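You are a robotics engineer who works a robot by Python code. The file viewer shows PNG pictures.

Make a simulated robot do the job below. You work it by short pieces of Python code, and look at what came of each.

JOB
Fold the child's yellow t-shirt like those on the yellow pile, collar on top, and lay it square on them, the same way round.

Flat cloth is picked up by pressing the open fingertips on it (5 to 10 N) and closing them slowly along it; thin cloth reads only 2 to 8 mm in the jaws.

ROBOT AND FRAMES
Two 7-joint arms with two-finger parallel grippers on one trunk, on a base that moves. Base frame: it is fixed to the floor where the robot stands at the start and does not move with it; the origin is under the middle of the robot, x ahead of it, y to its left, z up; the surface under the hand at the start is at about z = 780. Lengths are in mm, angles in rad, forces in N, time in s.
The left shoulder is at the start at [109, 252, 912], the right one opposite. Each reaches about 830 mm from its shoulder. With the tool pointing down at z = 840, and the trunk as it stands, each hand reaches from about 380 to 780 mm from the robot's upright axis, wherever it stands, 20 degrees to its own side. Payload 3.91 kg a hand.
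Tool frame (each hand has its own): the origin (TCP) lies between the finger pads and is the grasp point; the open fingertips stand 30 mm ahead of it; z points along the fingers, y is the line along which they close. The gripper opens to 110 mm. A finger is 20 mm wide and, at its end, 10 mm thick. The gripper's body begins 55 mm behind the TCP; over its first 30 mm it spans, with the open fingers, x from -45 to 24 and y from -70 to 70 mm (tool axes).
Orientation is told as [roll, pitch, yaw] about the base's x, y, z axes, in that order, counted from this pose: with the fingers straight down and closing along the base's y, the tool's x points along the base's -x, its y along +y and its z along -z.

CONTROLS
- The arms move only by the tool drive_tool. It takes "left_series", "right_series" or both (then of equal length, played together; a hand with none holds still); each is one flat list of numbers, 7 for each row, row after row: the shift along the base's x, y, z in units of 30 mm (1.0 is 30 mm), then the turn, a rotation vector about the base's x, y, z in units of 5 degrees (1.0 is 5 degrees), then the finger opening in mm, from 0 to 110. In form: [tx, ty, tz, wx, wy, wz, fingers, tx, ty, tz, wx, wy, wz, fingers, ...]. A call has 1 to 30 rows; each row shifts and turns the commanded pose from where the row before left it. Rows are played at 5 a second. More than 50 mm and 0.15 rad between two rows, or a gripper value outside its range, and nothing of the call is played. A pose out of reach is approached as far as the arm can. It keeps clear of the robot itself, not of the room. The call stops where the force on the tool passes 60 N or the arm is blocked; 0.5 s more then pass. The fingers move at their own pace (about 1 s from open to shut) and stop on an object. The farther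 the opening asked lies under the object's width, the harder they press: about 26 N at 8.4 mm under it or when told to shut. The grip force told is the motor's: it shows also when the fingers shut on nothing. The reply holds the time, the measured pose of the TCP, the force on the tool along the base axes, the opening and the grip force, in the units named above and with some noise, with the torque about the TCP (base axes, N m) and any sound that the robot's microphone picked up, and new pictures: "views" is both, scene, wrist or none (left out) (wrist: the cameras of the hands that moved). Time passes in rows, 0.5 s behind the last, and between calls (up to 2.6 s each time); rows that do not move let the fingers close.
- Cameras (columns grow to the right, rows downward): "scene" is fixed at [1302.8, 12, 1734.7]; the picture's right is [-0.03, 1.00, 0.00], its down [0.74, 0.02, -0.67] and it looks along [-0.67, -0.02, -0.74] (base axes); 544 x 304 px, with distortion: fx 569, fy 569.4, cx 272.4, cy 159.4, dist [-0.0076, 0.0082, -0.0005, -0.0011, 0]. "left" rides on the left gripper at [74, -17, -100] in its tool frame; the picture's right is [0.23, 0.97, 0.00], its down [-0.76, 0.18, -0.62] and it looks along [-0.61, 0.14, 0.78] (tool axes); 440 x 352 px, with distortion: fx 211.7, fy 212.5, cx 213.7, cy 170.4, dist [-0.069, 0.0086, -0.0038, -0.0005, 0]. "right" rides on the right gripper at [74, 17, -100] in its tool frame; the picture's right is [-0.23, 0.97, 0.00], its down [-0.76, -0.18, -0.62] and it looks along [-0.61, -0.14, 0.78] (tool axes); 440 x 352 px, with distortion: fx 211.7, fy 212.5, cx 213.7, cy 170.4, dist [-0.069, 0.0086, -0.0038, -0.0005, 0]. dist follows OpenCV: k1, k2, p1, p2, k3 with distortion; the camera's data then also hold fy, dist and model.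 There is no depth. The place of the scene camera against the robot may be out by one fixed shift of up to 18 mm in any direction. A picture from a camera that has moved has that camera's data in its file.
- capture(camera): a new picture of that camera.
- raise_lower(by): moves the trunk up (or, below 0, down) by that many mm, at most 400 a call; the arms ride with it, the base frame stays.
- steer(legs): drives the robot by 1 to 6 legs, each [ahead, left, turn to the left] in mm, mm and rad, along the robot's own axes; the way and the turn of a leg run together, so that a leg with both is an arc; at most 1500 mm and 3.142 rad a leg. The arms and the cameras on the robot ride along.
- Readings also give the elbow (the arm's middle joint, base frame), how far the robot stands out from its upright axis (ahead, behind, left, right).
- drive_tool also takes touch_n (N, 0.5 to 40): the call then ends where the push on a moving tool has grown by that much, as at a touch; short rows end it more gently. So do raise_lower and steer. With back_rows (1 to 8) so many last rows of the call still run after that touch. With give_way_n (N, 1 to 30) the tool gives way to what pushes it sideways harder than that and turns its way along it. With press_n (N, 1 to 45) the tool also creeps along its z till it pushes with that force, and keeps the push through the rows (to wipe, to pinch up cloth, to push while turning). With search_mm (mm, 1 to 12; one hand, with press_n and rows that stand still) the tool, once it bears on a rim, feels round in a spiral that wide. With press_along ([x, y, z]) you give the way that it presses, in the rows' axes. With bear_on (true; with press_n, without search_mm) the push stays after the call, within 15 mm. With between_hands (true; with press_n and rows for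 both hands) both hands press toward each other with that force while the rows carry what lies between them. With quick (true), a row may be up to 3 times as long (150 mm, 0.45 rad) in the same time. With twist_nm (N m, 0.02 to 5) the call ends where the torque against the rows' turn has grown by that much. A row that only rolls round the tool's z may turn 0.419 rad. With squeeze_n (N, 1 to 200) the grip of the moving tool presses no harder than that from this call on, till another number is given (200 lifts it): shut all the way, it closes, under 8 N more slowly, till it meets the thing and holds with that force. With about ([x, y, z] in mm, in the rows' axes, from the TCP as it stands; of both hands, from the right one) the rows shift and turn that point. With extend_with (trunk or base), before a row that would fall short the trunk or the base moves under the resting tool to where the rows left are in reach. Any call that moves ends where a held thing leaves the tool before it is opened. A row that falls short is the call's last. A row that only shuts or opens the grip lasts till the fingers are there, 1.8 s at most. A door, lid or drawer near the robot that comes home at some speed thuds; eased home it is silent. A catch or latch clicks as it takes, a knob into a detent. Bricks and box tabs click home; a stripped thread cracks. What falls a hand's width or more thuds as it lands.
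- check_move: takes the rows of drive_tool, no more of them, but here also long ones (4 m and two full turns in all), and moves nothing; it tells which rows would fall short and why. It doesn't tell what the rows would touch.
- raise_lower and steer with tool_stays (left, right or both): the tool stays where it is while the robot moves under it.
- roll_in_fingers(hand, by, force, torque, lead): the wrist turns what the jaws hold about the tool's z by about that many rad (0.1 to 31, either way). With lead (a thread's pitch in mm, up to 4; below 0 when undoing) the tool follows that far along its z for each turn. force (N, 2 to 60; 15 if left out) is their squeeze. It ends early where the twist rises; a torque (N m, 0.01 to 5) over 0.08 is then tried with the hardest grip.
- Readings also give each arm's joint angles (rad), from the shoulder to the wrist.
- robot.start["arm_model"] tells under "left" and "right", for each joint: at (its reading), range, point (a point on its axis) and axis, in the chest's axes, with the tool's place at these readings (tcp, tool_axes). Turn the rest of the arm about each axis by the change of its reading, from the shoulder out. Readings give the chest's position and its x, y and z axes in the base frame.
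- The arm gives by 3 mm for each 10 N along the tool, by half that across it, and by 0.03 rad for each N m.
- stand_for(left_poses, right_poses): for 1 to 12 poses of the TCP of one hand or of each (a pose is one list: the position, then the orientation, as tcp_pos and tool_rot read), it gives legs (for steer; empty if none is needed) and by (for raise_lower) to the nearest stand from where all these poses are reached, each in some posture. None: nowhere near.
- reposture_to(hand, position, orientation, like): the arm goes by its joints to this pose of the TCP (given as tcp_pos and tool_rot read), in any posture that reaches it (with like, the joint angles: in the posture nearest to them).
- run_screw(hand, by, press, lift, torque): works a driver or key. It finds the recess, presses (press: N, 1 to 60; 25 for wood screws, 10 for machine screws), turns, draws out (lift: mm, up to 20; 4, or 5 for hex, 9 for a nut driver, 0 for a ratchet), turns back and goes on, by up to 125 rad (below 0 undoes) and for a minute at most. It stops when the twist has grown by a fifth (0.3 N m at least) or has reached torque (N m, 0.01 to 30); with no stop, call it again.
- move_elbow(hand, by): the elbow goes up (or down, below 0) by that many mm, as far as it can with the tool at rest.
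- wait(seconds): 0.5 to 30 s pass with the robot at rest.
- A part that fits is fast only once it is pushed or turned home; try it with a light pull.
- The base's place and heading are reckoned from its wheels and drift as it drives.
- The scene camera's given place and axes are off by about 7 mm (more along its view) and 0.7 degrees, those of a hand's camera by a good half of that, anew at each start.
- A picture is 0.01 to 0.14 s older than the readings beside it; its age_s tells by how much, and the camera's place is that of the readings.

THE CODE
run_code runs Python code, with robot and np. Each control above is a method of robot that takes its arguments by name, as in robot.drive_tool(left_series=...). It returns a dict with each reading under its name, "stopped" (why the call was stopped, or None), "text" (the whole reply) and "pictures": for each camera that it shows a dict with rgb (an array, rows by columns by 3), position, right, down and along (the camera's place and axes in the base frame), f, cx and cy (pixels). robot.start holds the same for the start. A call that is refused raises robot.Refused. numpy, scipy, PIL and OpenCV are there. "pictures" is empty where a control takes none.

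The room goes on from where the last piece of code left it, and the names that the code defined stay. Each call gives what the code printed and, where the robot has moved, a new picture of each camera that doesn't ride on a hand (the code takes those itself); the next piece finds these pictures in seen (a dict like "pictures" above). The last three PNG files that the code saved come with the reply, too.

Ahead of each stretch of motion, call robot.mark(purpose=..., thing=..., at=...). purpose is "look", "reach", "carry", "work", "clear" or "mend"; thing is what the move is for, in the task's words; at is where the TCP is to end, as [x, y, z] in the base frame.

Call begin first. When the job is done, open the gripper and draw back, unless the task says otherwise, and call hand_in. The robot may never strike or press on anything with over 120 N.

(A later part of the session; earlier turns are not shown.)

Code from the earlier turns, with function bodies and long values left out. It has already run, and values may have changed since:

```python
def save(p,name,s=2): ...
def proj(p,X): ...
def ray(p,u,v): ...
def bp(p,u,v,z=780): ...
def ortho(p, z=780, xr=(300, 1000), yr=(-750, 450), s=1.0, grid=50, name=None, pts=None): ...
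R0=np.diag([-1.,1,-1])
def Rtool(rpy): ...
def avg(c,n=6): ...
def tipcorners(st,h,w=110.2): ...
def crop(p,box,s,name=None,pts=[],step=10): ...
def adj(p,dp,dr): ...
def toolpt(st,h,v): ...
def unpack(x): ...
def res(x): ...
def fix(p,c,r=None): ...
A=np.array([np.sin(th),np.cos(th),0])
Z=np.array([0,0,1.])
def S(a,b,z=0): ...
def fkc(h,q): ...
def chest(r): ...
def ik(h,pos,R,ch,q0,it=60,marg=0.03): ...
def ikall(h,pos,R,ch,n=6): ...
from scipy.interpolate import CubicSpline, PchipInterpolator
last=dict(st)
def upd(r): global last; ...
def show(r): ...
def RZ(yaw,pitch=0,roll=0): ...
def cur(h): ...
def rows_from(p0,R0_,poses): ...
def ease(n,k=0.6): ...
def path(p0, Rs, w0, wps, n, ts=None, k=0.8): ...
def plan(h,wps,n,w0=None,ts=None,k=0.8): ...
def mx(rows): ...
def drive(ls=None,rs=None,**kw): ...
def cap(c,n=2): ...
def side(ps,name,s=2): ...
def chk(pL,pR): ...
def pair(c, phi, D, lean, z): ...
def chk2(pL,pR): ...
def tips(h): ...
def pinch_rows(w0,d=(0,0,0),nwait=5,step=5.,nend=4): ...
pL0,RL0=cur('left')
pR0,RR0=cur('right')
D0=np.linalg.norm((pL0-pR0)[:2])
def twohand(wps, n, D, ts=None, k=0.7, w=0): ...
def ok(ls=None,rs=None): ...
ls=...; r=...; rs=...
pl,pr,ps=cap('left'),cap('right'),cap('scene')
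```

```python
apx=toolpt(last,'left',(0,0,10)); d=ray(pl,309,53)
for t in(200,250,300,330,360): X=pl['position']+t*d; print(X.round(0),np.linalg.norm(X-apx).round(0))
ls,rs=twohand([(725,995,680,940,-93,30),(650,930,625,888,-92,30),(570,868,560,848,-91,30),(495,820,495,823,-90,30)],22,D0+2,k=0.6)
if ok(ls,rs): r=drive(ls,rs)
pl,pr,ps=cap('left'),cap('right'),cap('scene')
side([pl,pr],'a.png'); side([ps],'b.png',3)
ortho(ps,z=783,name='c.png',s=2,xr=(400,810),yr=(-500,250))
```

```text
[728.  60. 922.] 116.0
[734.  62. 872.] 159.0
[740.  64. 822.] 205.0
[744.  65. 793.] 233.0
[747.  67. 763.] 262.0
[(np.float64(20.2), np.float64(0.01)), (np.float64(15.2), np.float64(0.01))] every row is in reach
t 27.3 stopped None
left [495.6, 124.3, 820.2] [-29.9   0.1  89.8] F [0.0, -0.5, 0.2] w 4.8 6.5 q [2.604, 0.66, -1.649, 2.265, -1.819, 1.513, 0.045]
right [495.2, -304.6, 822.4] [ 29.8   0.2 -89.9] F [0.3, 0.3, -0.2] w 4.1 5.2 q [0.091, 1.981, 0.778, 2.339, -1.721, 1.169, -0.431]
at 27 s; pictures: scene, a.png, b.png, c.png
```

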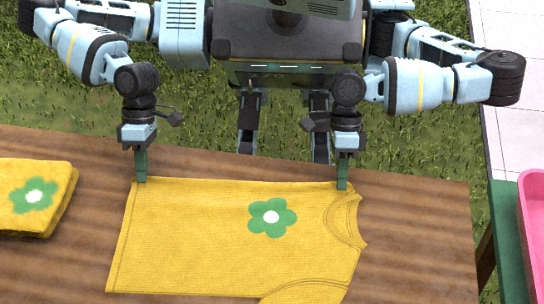

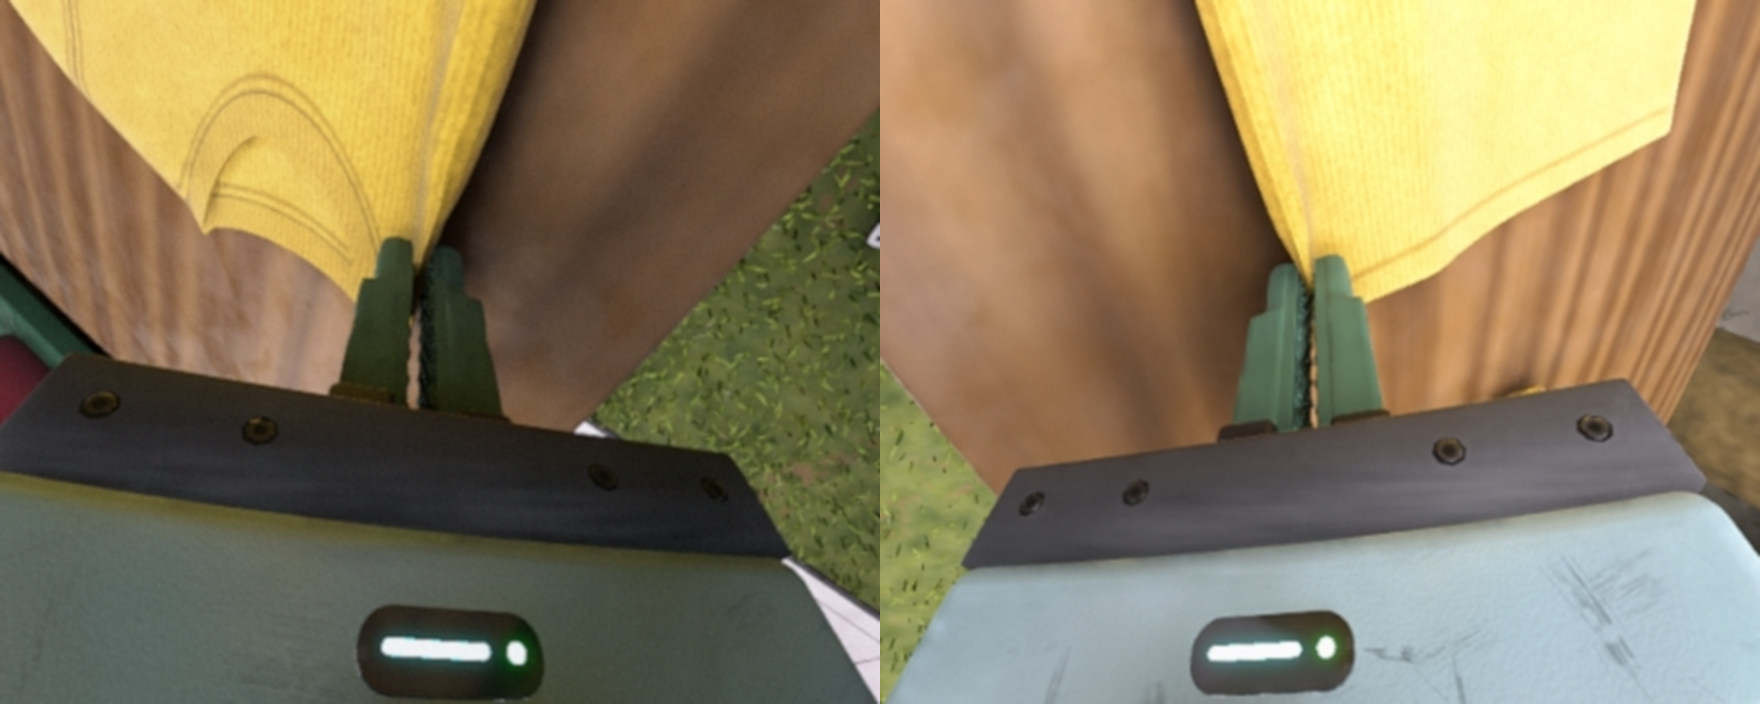

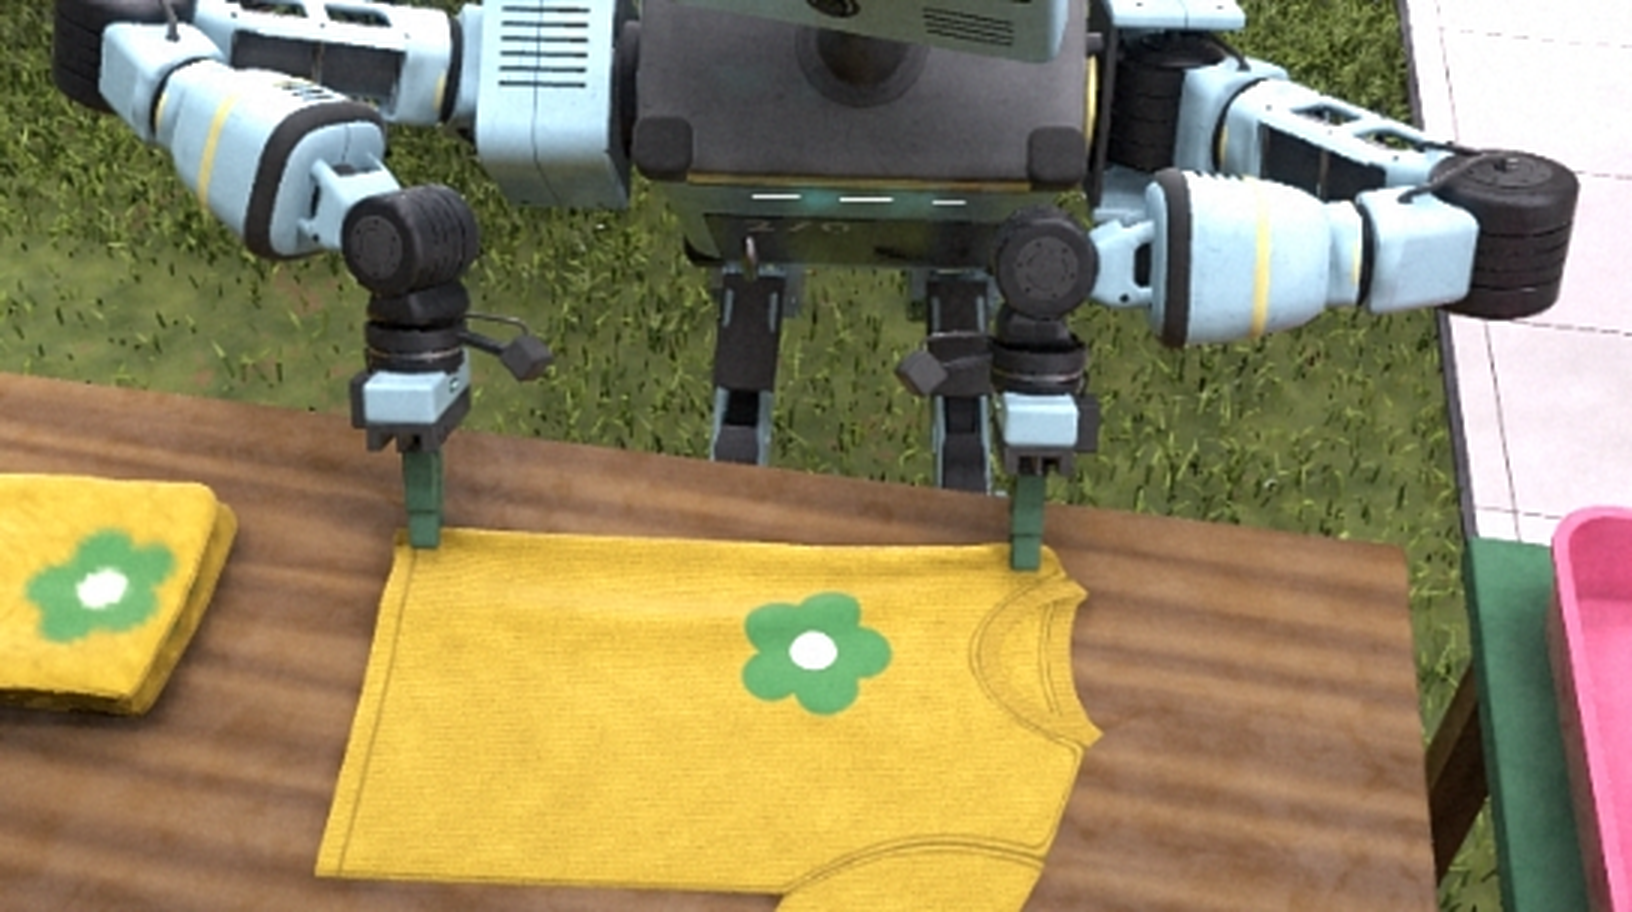

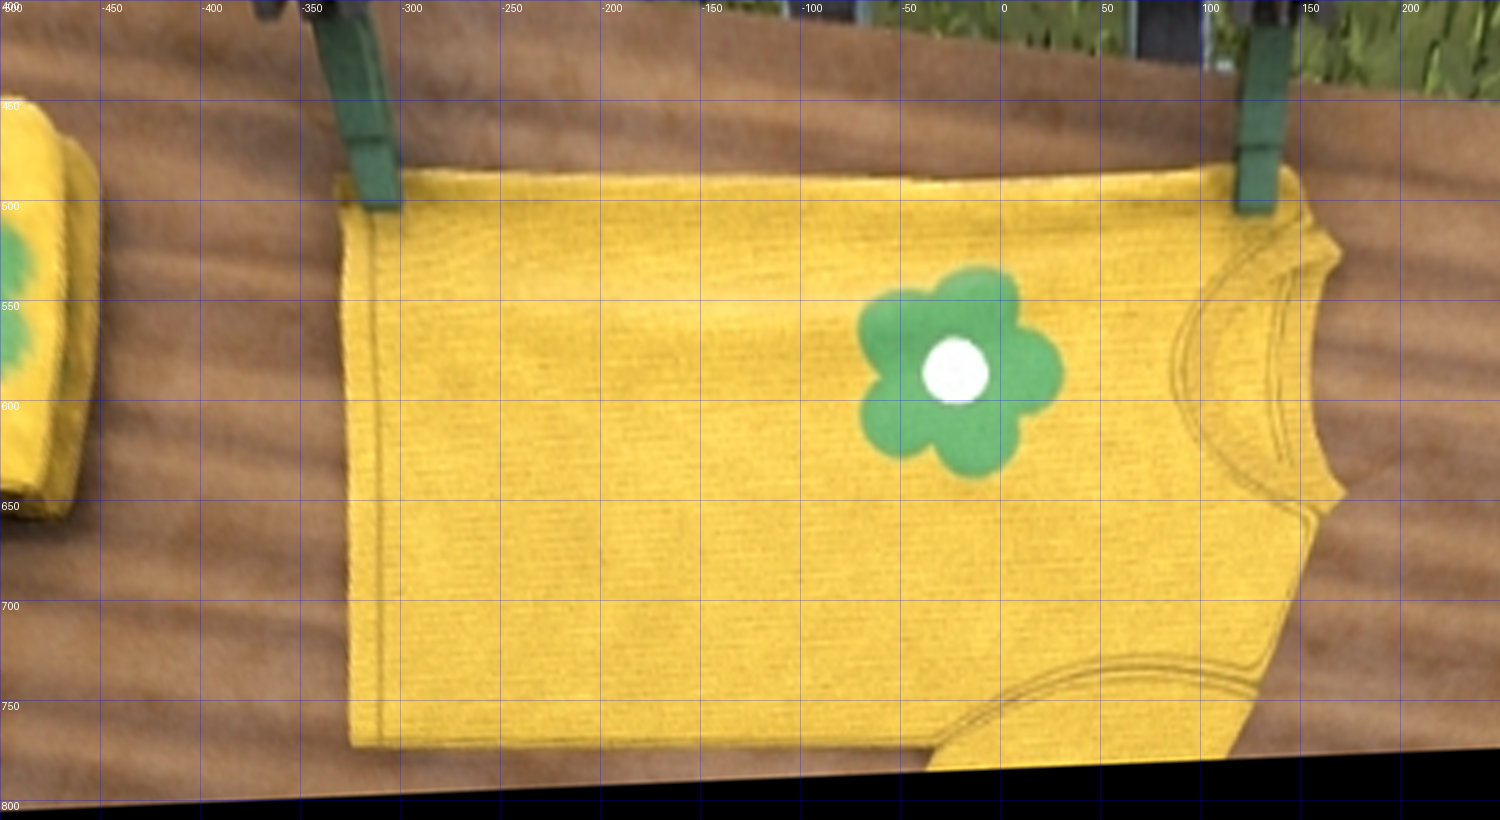

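```python
def release(h,dirv,w=26,n=3,wstart=None):
    p,R=cur(h); w0=last[h+'_gripper_width']
    return [(p+np.array(dirv)*(i+1)/n,R,max(14,w0+(w-w0)*(i+1)/n)) for i in range(n)]
gL=np.array([683,121,0.]); gR=np.array([683,-304,0.])
ser={}; ser2={}
for h,g,yw in(('left',gL,90),('right',gR,-90)):
    rel=release(h,(-5,0,5)); p,R,w=rel[-1]
    up=path(p,R,w,[(p+[-14,0,34],RZ(0,-25)*RZ(yw),34)],3,k=0.2)
    ser[h]=rows_from(*cur(h),rel+up)
robot.mark(purpose='clear',thing="near fold of the yellow t-shirt",at=[476.,124.,860.])
if ok(ser['left'],ser['right']): r=drive(ser['left'],ser['right'])
ps=cap('scene'); side([ps],'b.png',3)
ortho(ps,z=783,name='c.png',s=2,xr=(400,810),yr=(-500,250))
```

```text
[(np.float64(13.5), np.float64(0.031)), (np.float64(13.5), np.float64(0.031))] every row is in reach
t 29.2 stopped None
left [475.9, 124.0, 859.2] [-24.8   0.2  90.2] F [0.1, 0.0, 0.2] w 34.7 0.0 q [2.676, 0.658, -1.578, 2.231, -1.611, 1.562, 0.009]
right [476.1, -304.2, 861.9] [ 25.1  -0.1 -89.9] F [0.0, -0.3, 0.1] w 34.0 0.1 q [0.157, 1.984, 0.859, 2.304, -1.515, 1.299, -0.515]
at 29 s; pictures: scene, b.png, c.png
```

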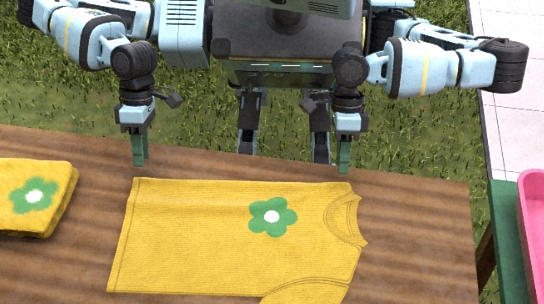

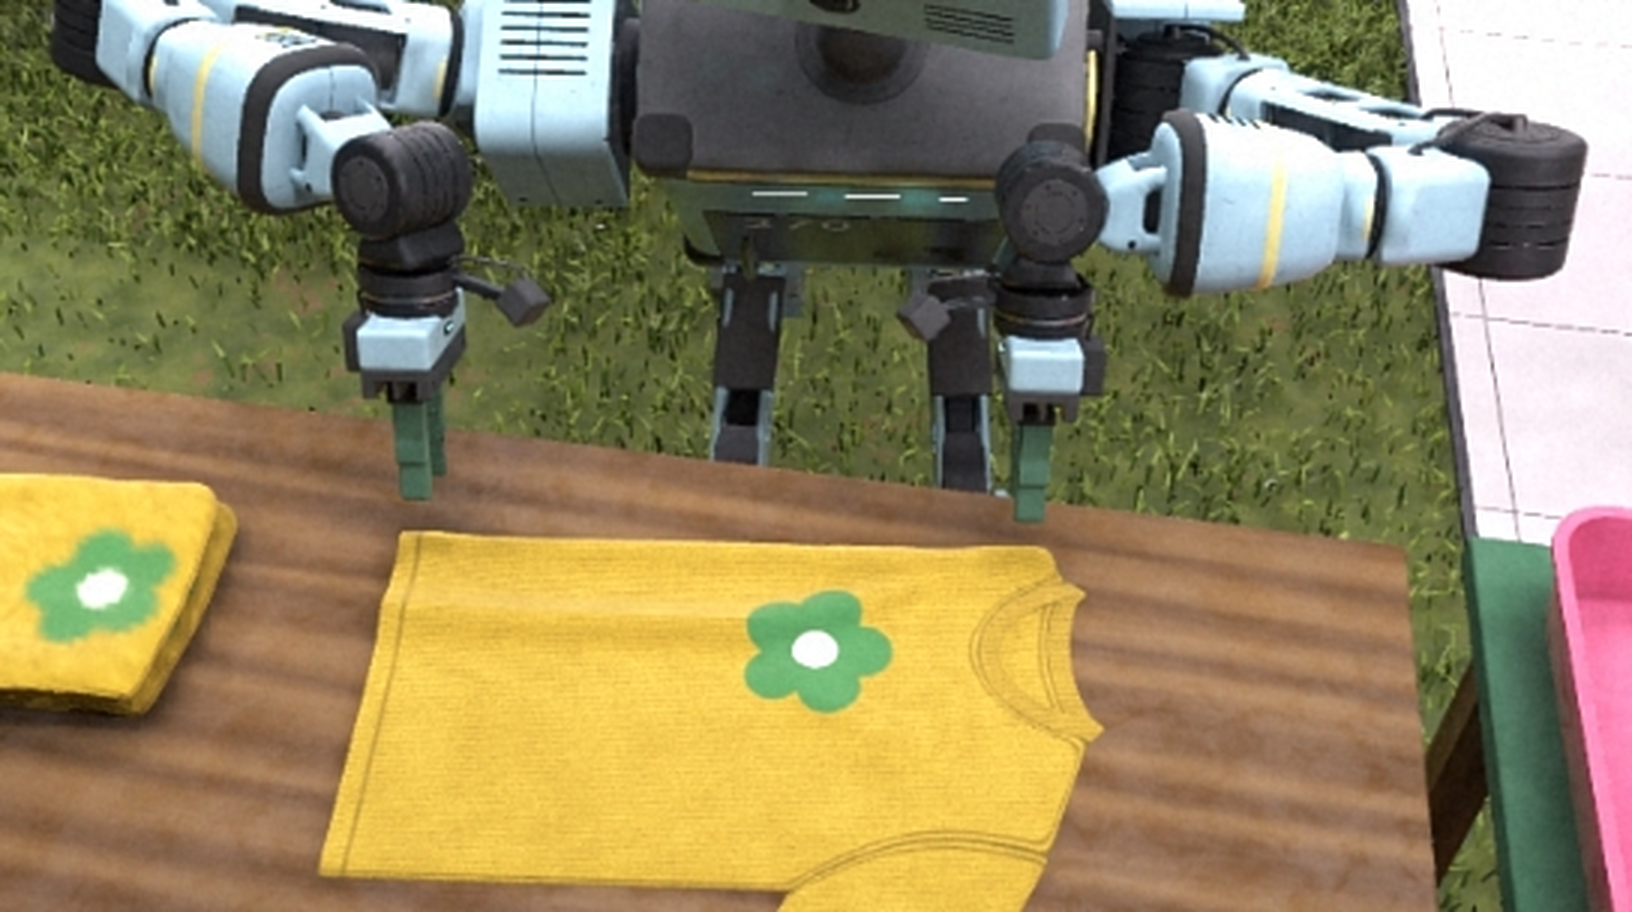

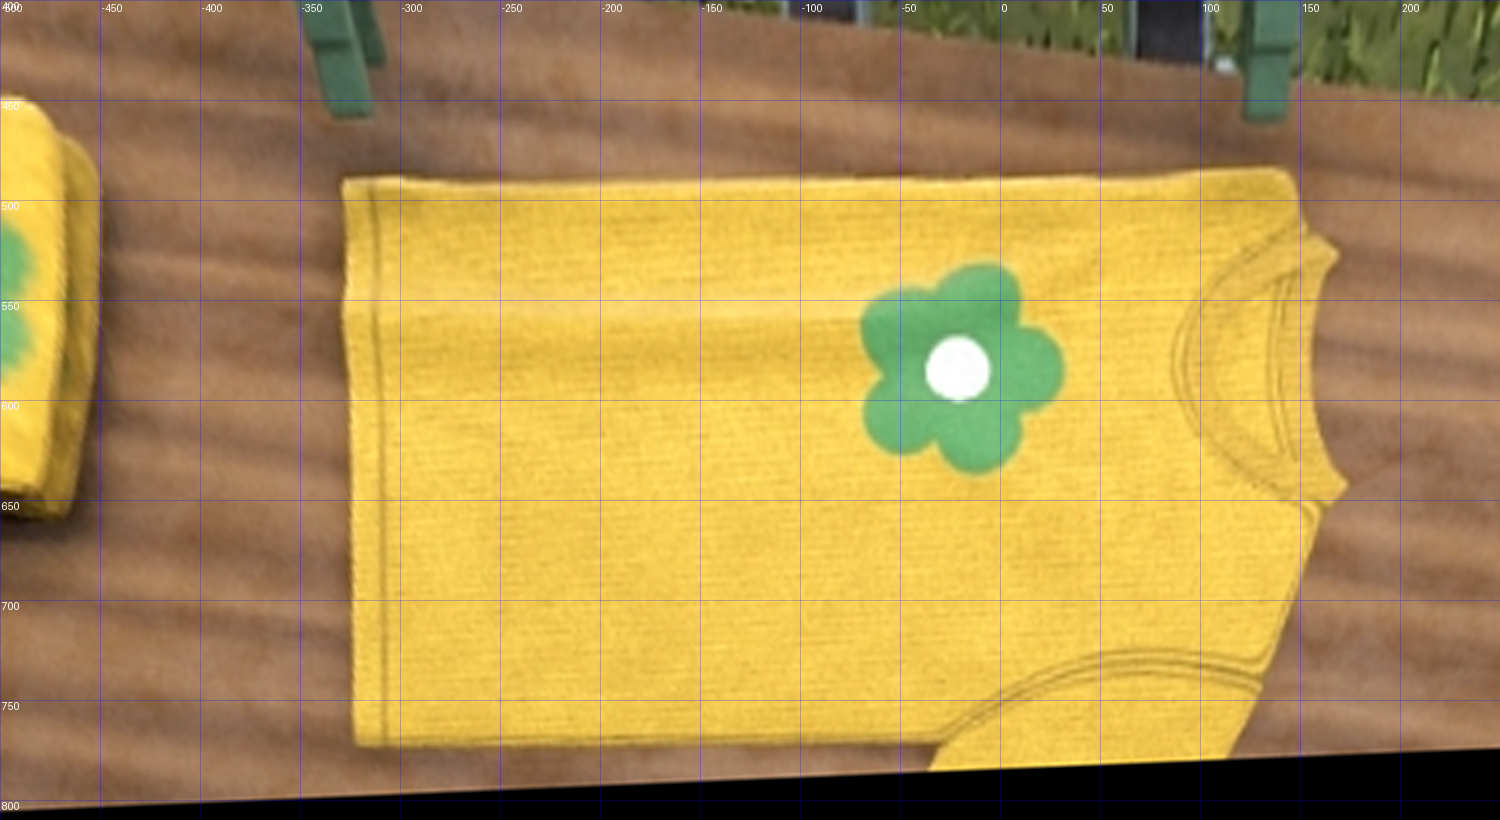

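```python
gL=np.array([679,124,0.]); gR=np.array([682.5,-302,0.])
ls=plan('left',[([600,124,860],RZ(0,-8)*RZ(90),44),(gL+[0,0,820],RZ(90),47)],11,k=0.7)
rs=plan('right',[([600,-303,863],RZ(0,-8)*RZ(-90),44),(gR+[0,0,823],RZ(-90),47)],11,k=0.7)
robot.mark(purpose='reach',thing="far fold line of the yellow t-shirt, at shoulder and hem",at=[679.,124.,810.])
if ok(ls,rs): r=drive(ls,rs)
pl,pr,ps=cap('left'),cap('right'),cap('scene')
side([pl,pr],'a.png')
ortho(pl,z=782,name='b.png',s=4,xr=(560,780),yr=(20,230),grid=25,pts=tips('left'))
ortho(pr,z=784,name='c.png',s=4,xr=(520,790),yr=(-400,-180),grid=25,pts=tips('right'))
```

```text
[(np.float64(25.8), np.float64(0.058)), (np.float64(26.2), np.float64(0.06))] every row is in reach
t 32.1 stopped None
left [678.3, 124.4, 819.6] [-0.4  0.  89.7] F [0.0, -0.3, 0.3] w 47.9 0.1 q [2.473, 0.26, -1.632, 0.998, -1.41, 1.66, -0.836]
right [682.3, -302.5, 823.2] [ -0.1  -0.1 -90. ] F [0.0, 0.2, -0.1] w 46.2 0.0 q [-0.639, 2.559, 1.459, 1.04, -1.415, 1.681, -1.114]
at 32 s; pictures: scene, a.png, b.png, c.png
```

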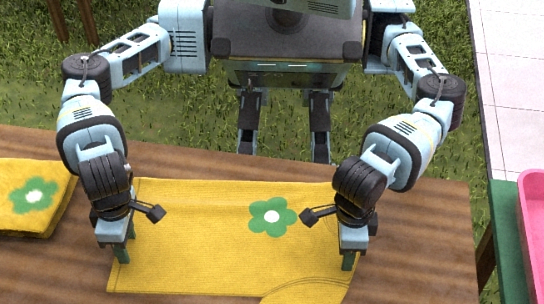

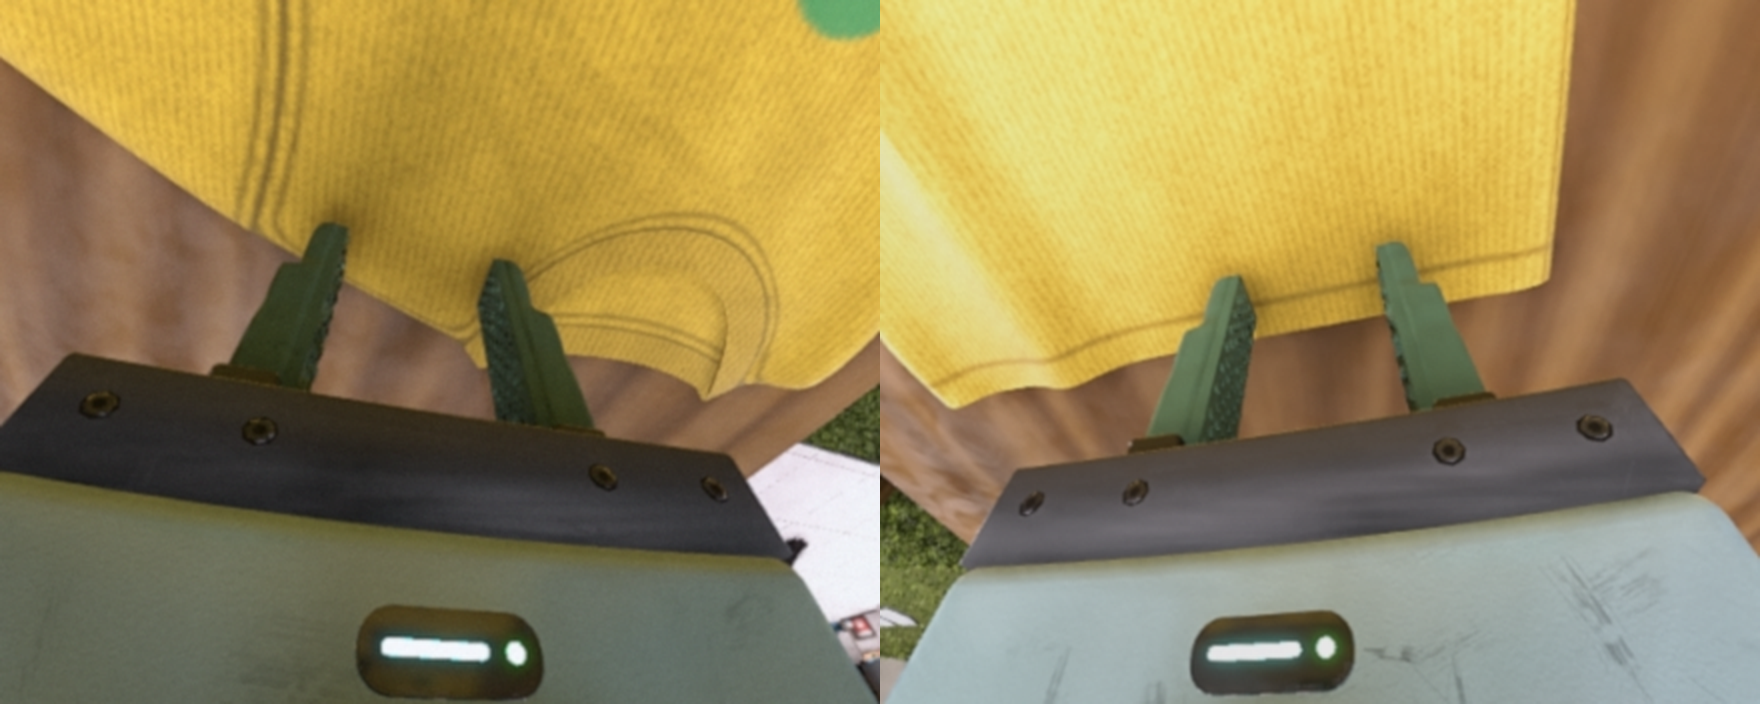

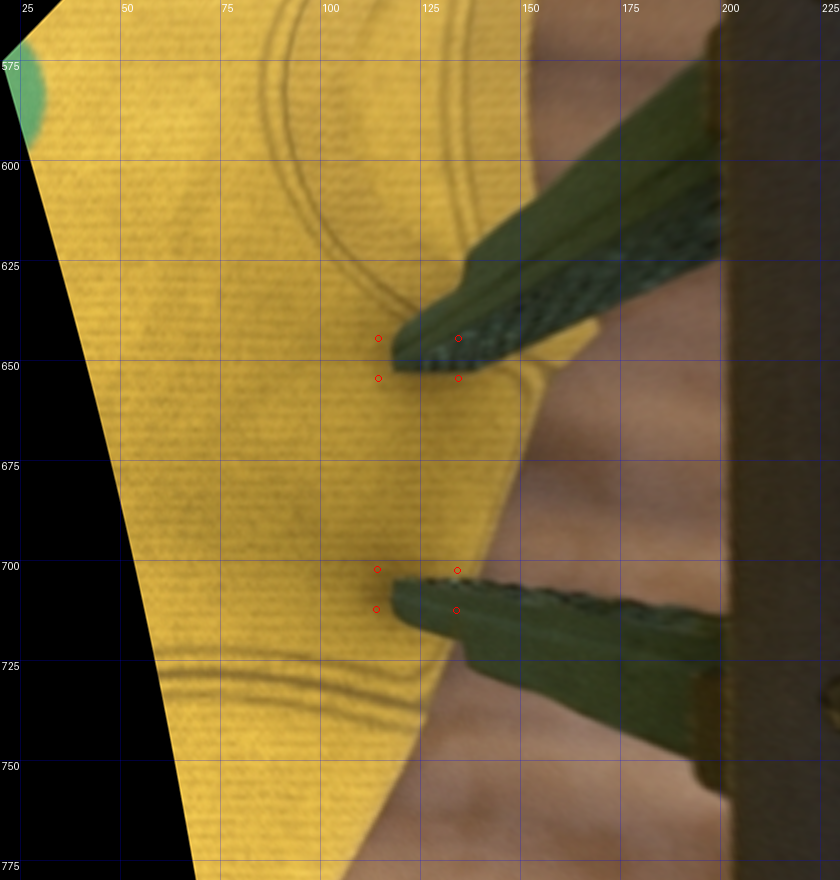

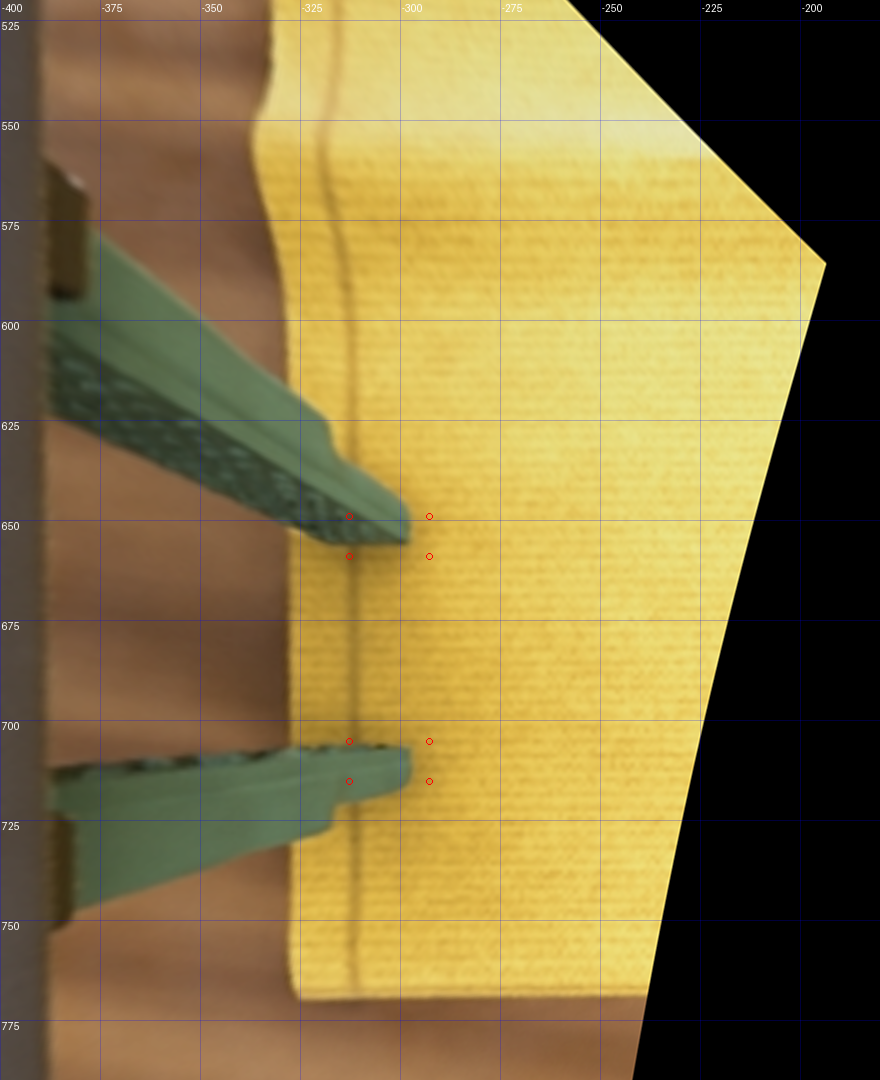

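```python
def pinch_rows2(w0,d,slide,nwait=6,step=4.,nend=3):
    # slide: unit vector along which the TCP follows half of the closing
    d=np.array(d,float)/30; rows=[]; slide=np.array(slide,float)
    for i in range(nwait): rows+=list(d/2 if i<2 else 0*d)+[0,0,0,w0]
    w=w0
    while w>0:
        wn=w-step if w-step>=8 else 0
        dw=w-max(wn,4.5); w=wn
        rows+=list(slide*dw/2/30)+[0,0,0,w]
    for i in range(nend): rows+=[0,0,0,0,0,0,0]
    return [float(v) for v in rows]
ls=pinch_rows2(47,(0,-3,-6),(-1,0,0),nwait=7); rs=pinch_rows2(47,(-2,-1,-6),(-1,0,0),nwait=7)
r=drive(ls,rs,press_n=7)
pl,pr,ps=cap('left'),cap('right'),cap('scene')
side([pl,pr],'a.png'); side([ps],'b.png',3)
```

```text
t 36.4 stopped None
left [658.3, 121.1, 810.3] [-0.5 -0.2 90.2] F [1.1, -0.4, 5.7] w 4.1 26.3 q [2.466, 0.314, -1.63, 1.143, -1.415, 1.642, -0.738]
right [659.4, -302.4, 813.1] [  0.5   0.2 -89.9] F [2.1, 0.5, 6.8] w 4.4 7.9 q [-0.63, 2.471, 1.436, 1.218, -1.405, 1.637, -1.03]
at 36 s; pictures: scene, a.png, b.png
```

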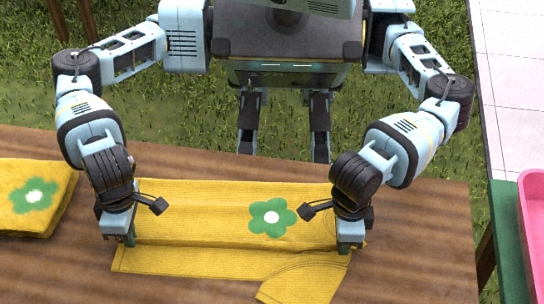

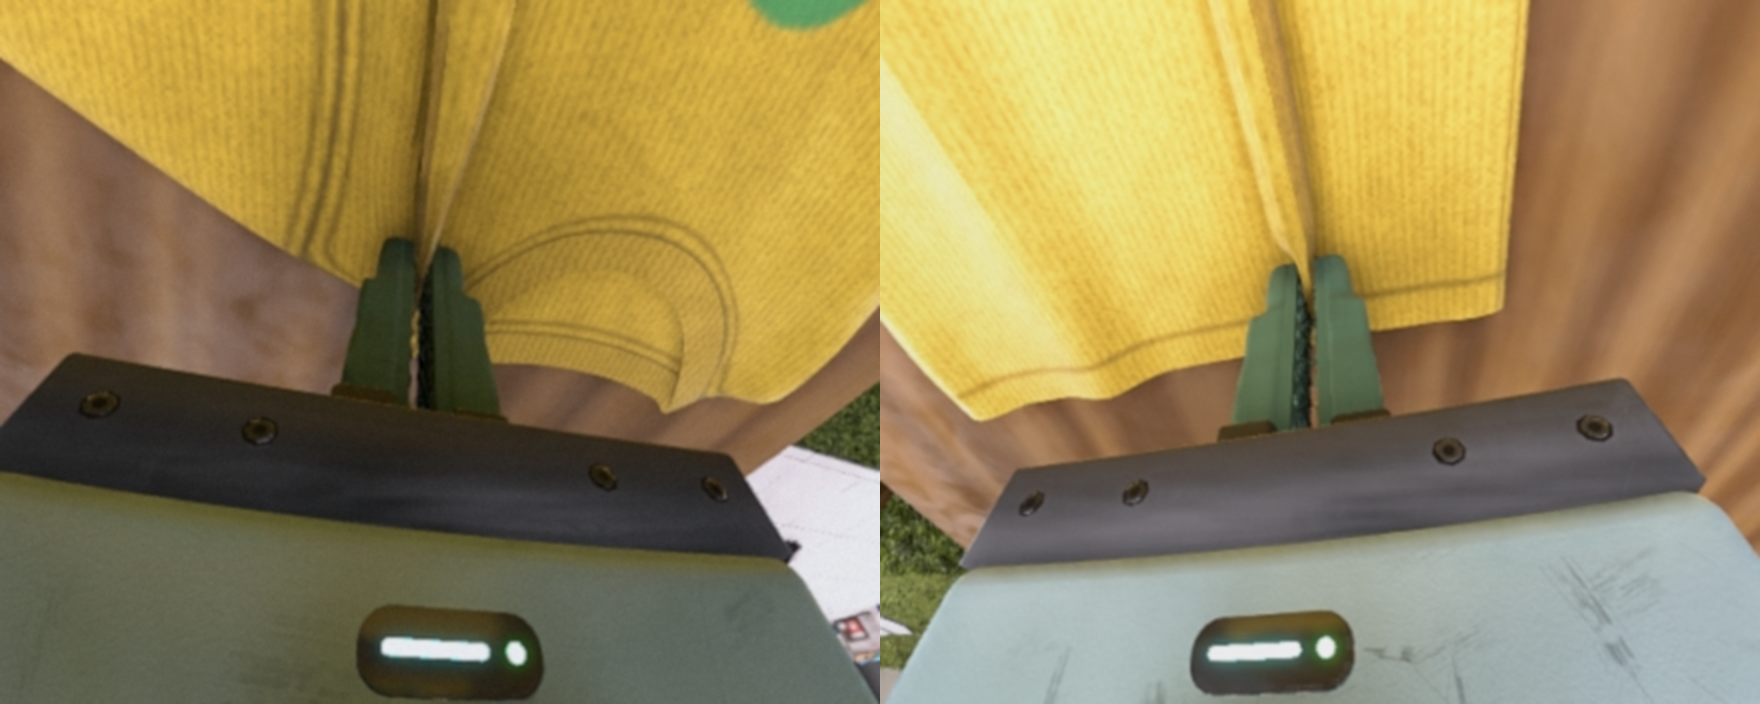

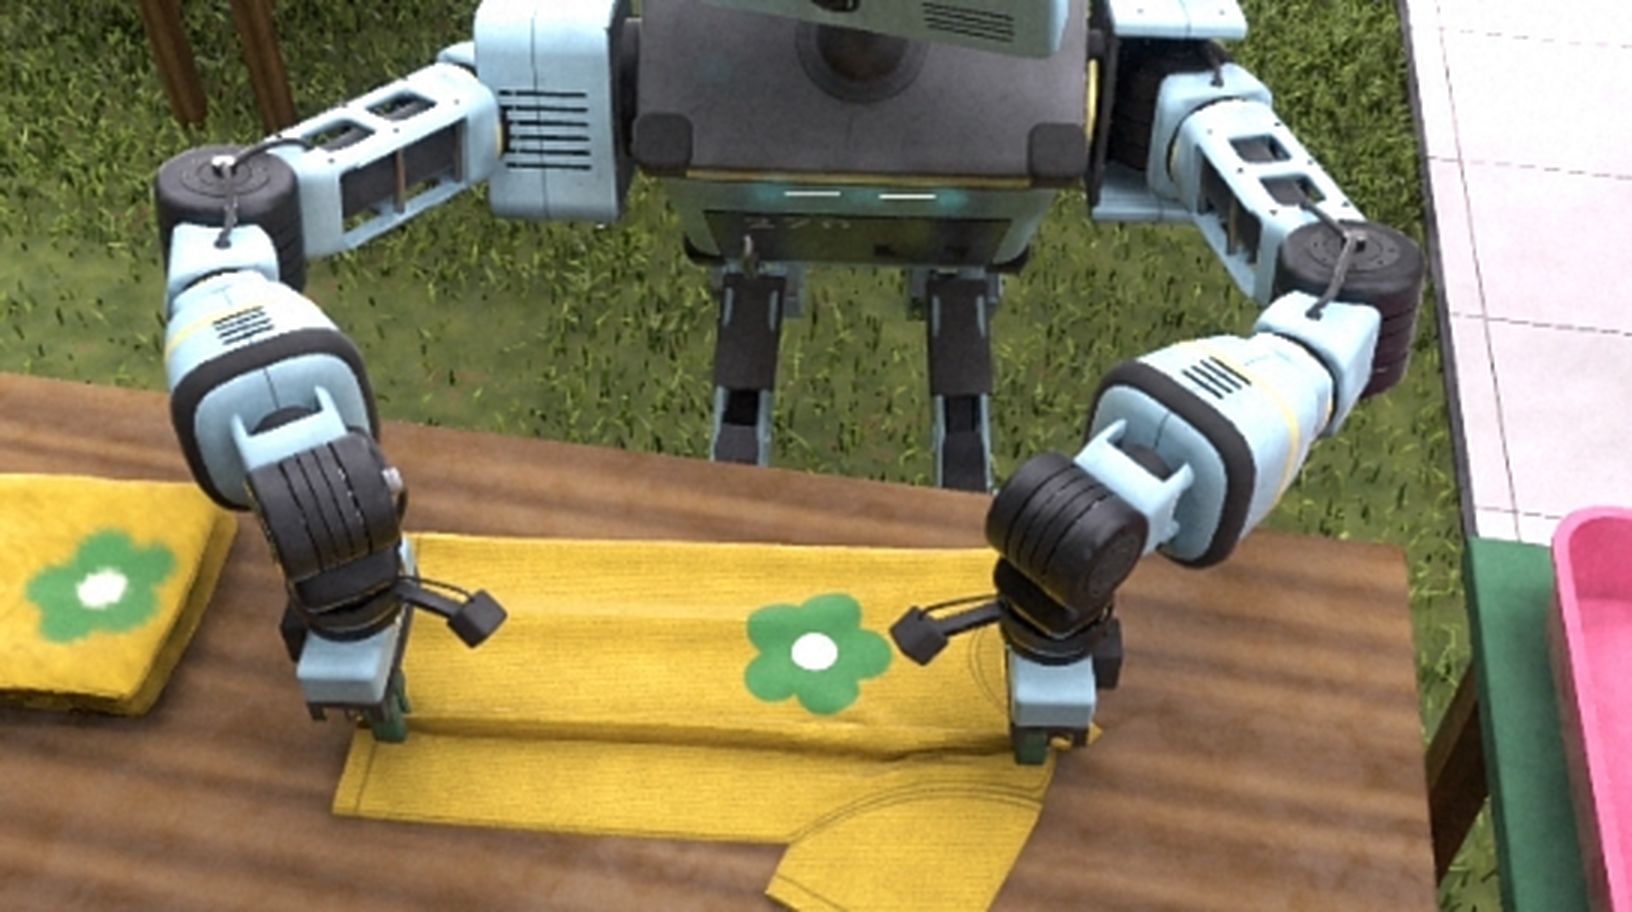

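```python
D1=np.linalg.norm((cur('left')[0]-cur('right')[0])[:2]); print(D1)
ls,rs=twohand([(648,838,649,838,-90.6,0),(590,908,595,900,-90.6,0),(530,968,535,946,-90.6,0),(503,998,505,962,-90.6,0)],18,D1+2,k=0.7)
robot.mark(purpose='work',thing="fold the far side of the yellow t-shirt under",at=[672.,121.,818.])
if ok(ls,rs): r=drive(ls,rs)
pl,pr,ps=cap('left'),cap('right'),cap('scene')
side([pl,pr],'a.png'); side([ps],'b.png',3)
```

```text
423.5014285690191
[(np.float64(19.2), np.float64(0.004)), (np.float64(17.1), np.float64(0.005))] every row is in reach
t 40.4 stopped None
left [502.2, 121.4, 994.9] [ 0.3 -0.1 89.9] F [0.4, -0.4, 0.0] w 4.1 26.1 q [2.791, 0.475, -1.443, 1.566, -1.087, 1.916, -0.367]
right [504.8, -303.5, 957.3] [ -0.6  -0.5 -89.9] F [-0.1, 0.3, -0.1] w 4.4 8.4 q [-0.101, 2.241, 1.251, 1.714, -1.072, 1.808, -0.777]
at 41 s; pictures: scene, a.png, b.png
```

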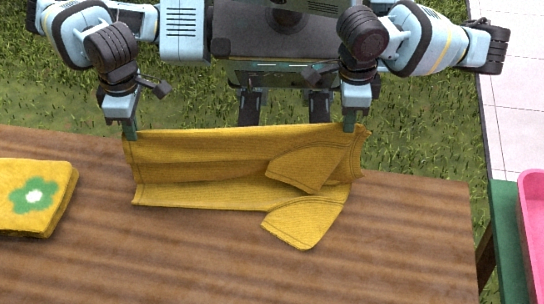

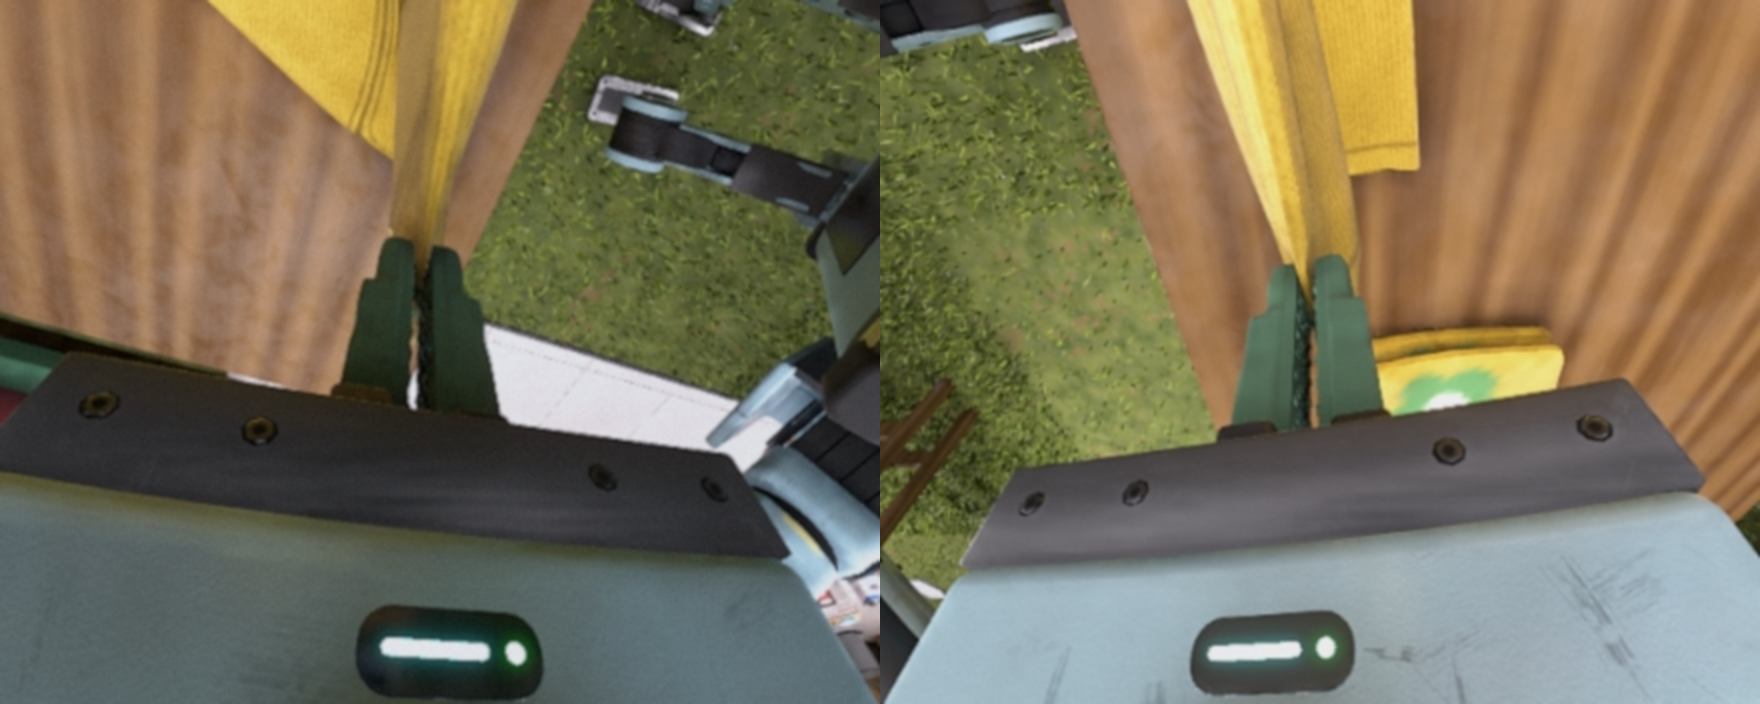

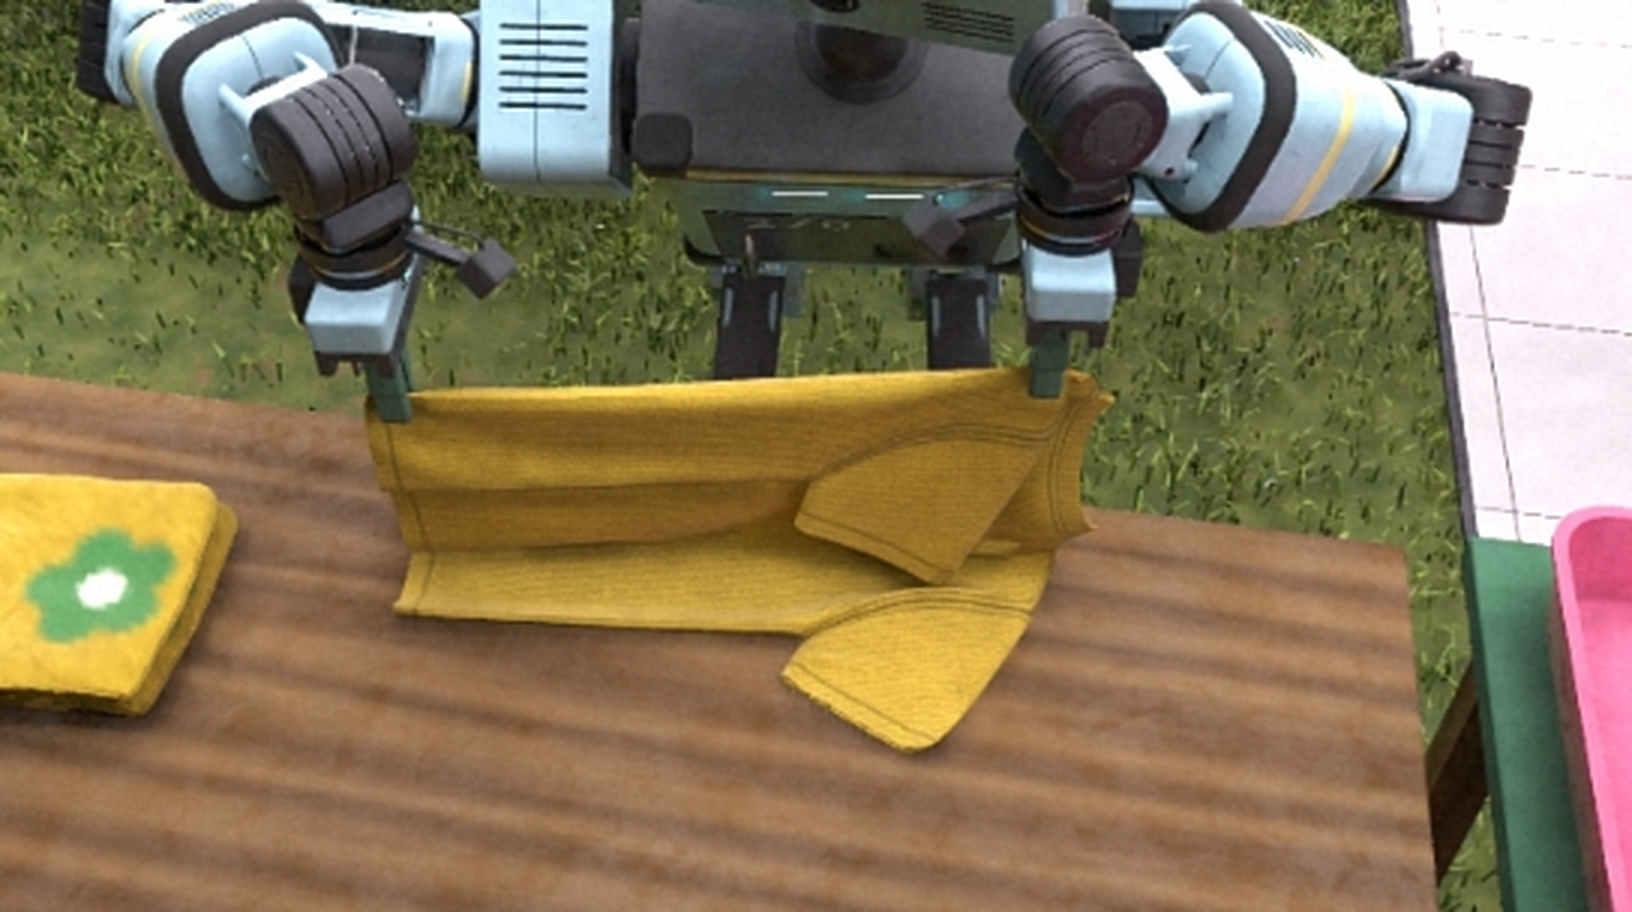

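```python
print(bp(ps,313,194,790),bp(ps,313,194,800))
wps=[(480,987,488,945,-90.6,0),(506,979,510,928,-90.6,0),(556,922,545,897,-90.6,0),(574,886,566,884,-90.6,-3),(608,867,606,869,-90.6,-8),(645,838,645,841,-90.6,-12),(671,818,672,821,-90.6,-14)]
ls,rs=twohand(wps,26,D1+2,ts=[0.13,0.25,0.48,0.61,0.75,0.9,1.0],k=0.3)
if ok(ls,rs): r=drive(ls,rs)
pl,pr,ps=cap('left'),cap('right'),cap('scene')
side([pl,pr],'a.png'); side([ps],'b.png',3)
ortho(ps,z=788,name='c.png',s=2,xr=(400,810),yr=(-500,250))
```

```text
[527.466  65.464 790.   ] [535.679  64.82  800.   ]
[(np.float64(16.3), np.float64(0.029)), (np.float64(13.9), np.float64(0.029))] right hand would fall short: row 23, 24, 25, 26 (row 23: joint 2 at its end (1 is at the shoulder); short by 7.0 mm and 0.017 rad; another posture of the arm reaches the last pose; with extend_with the robot looks for a place from which the rows are in reach)
at 41 s; pictures: scene, a.png, b.png, c.png
```

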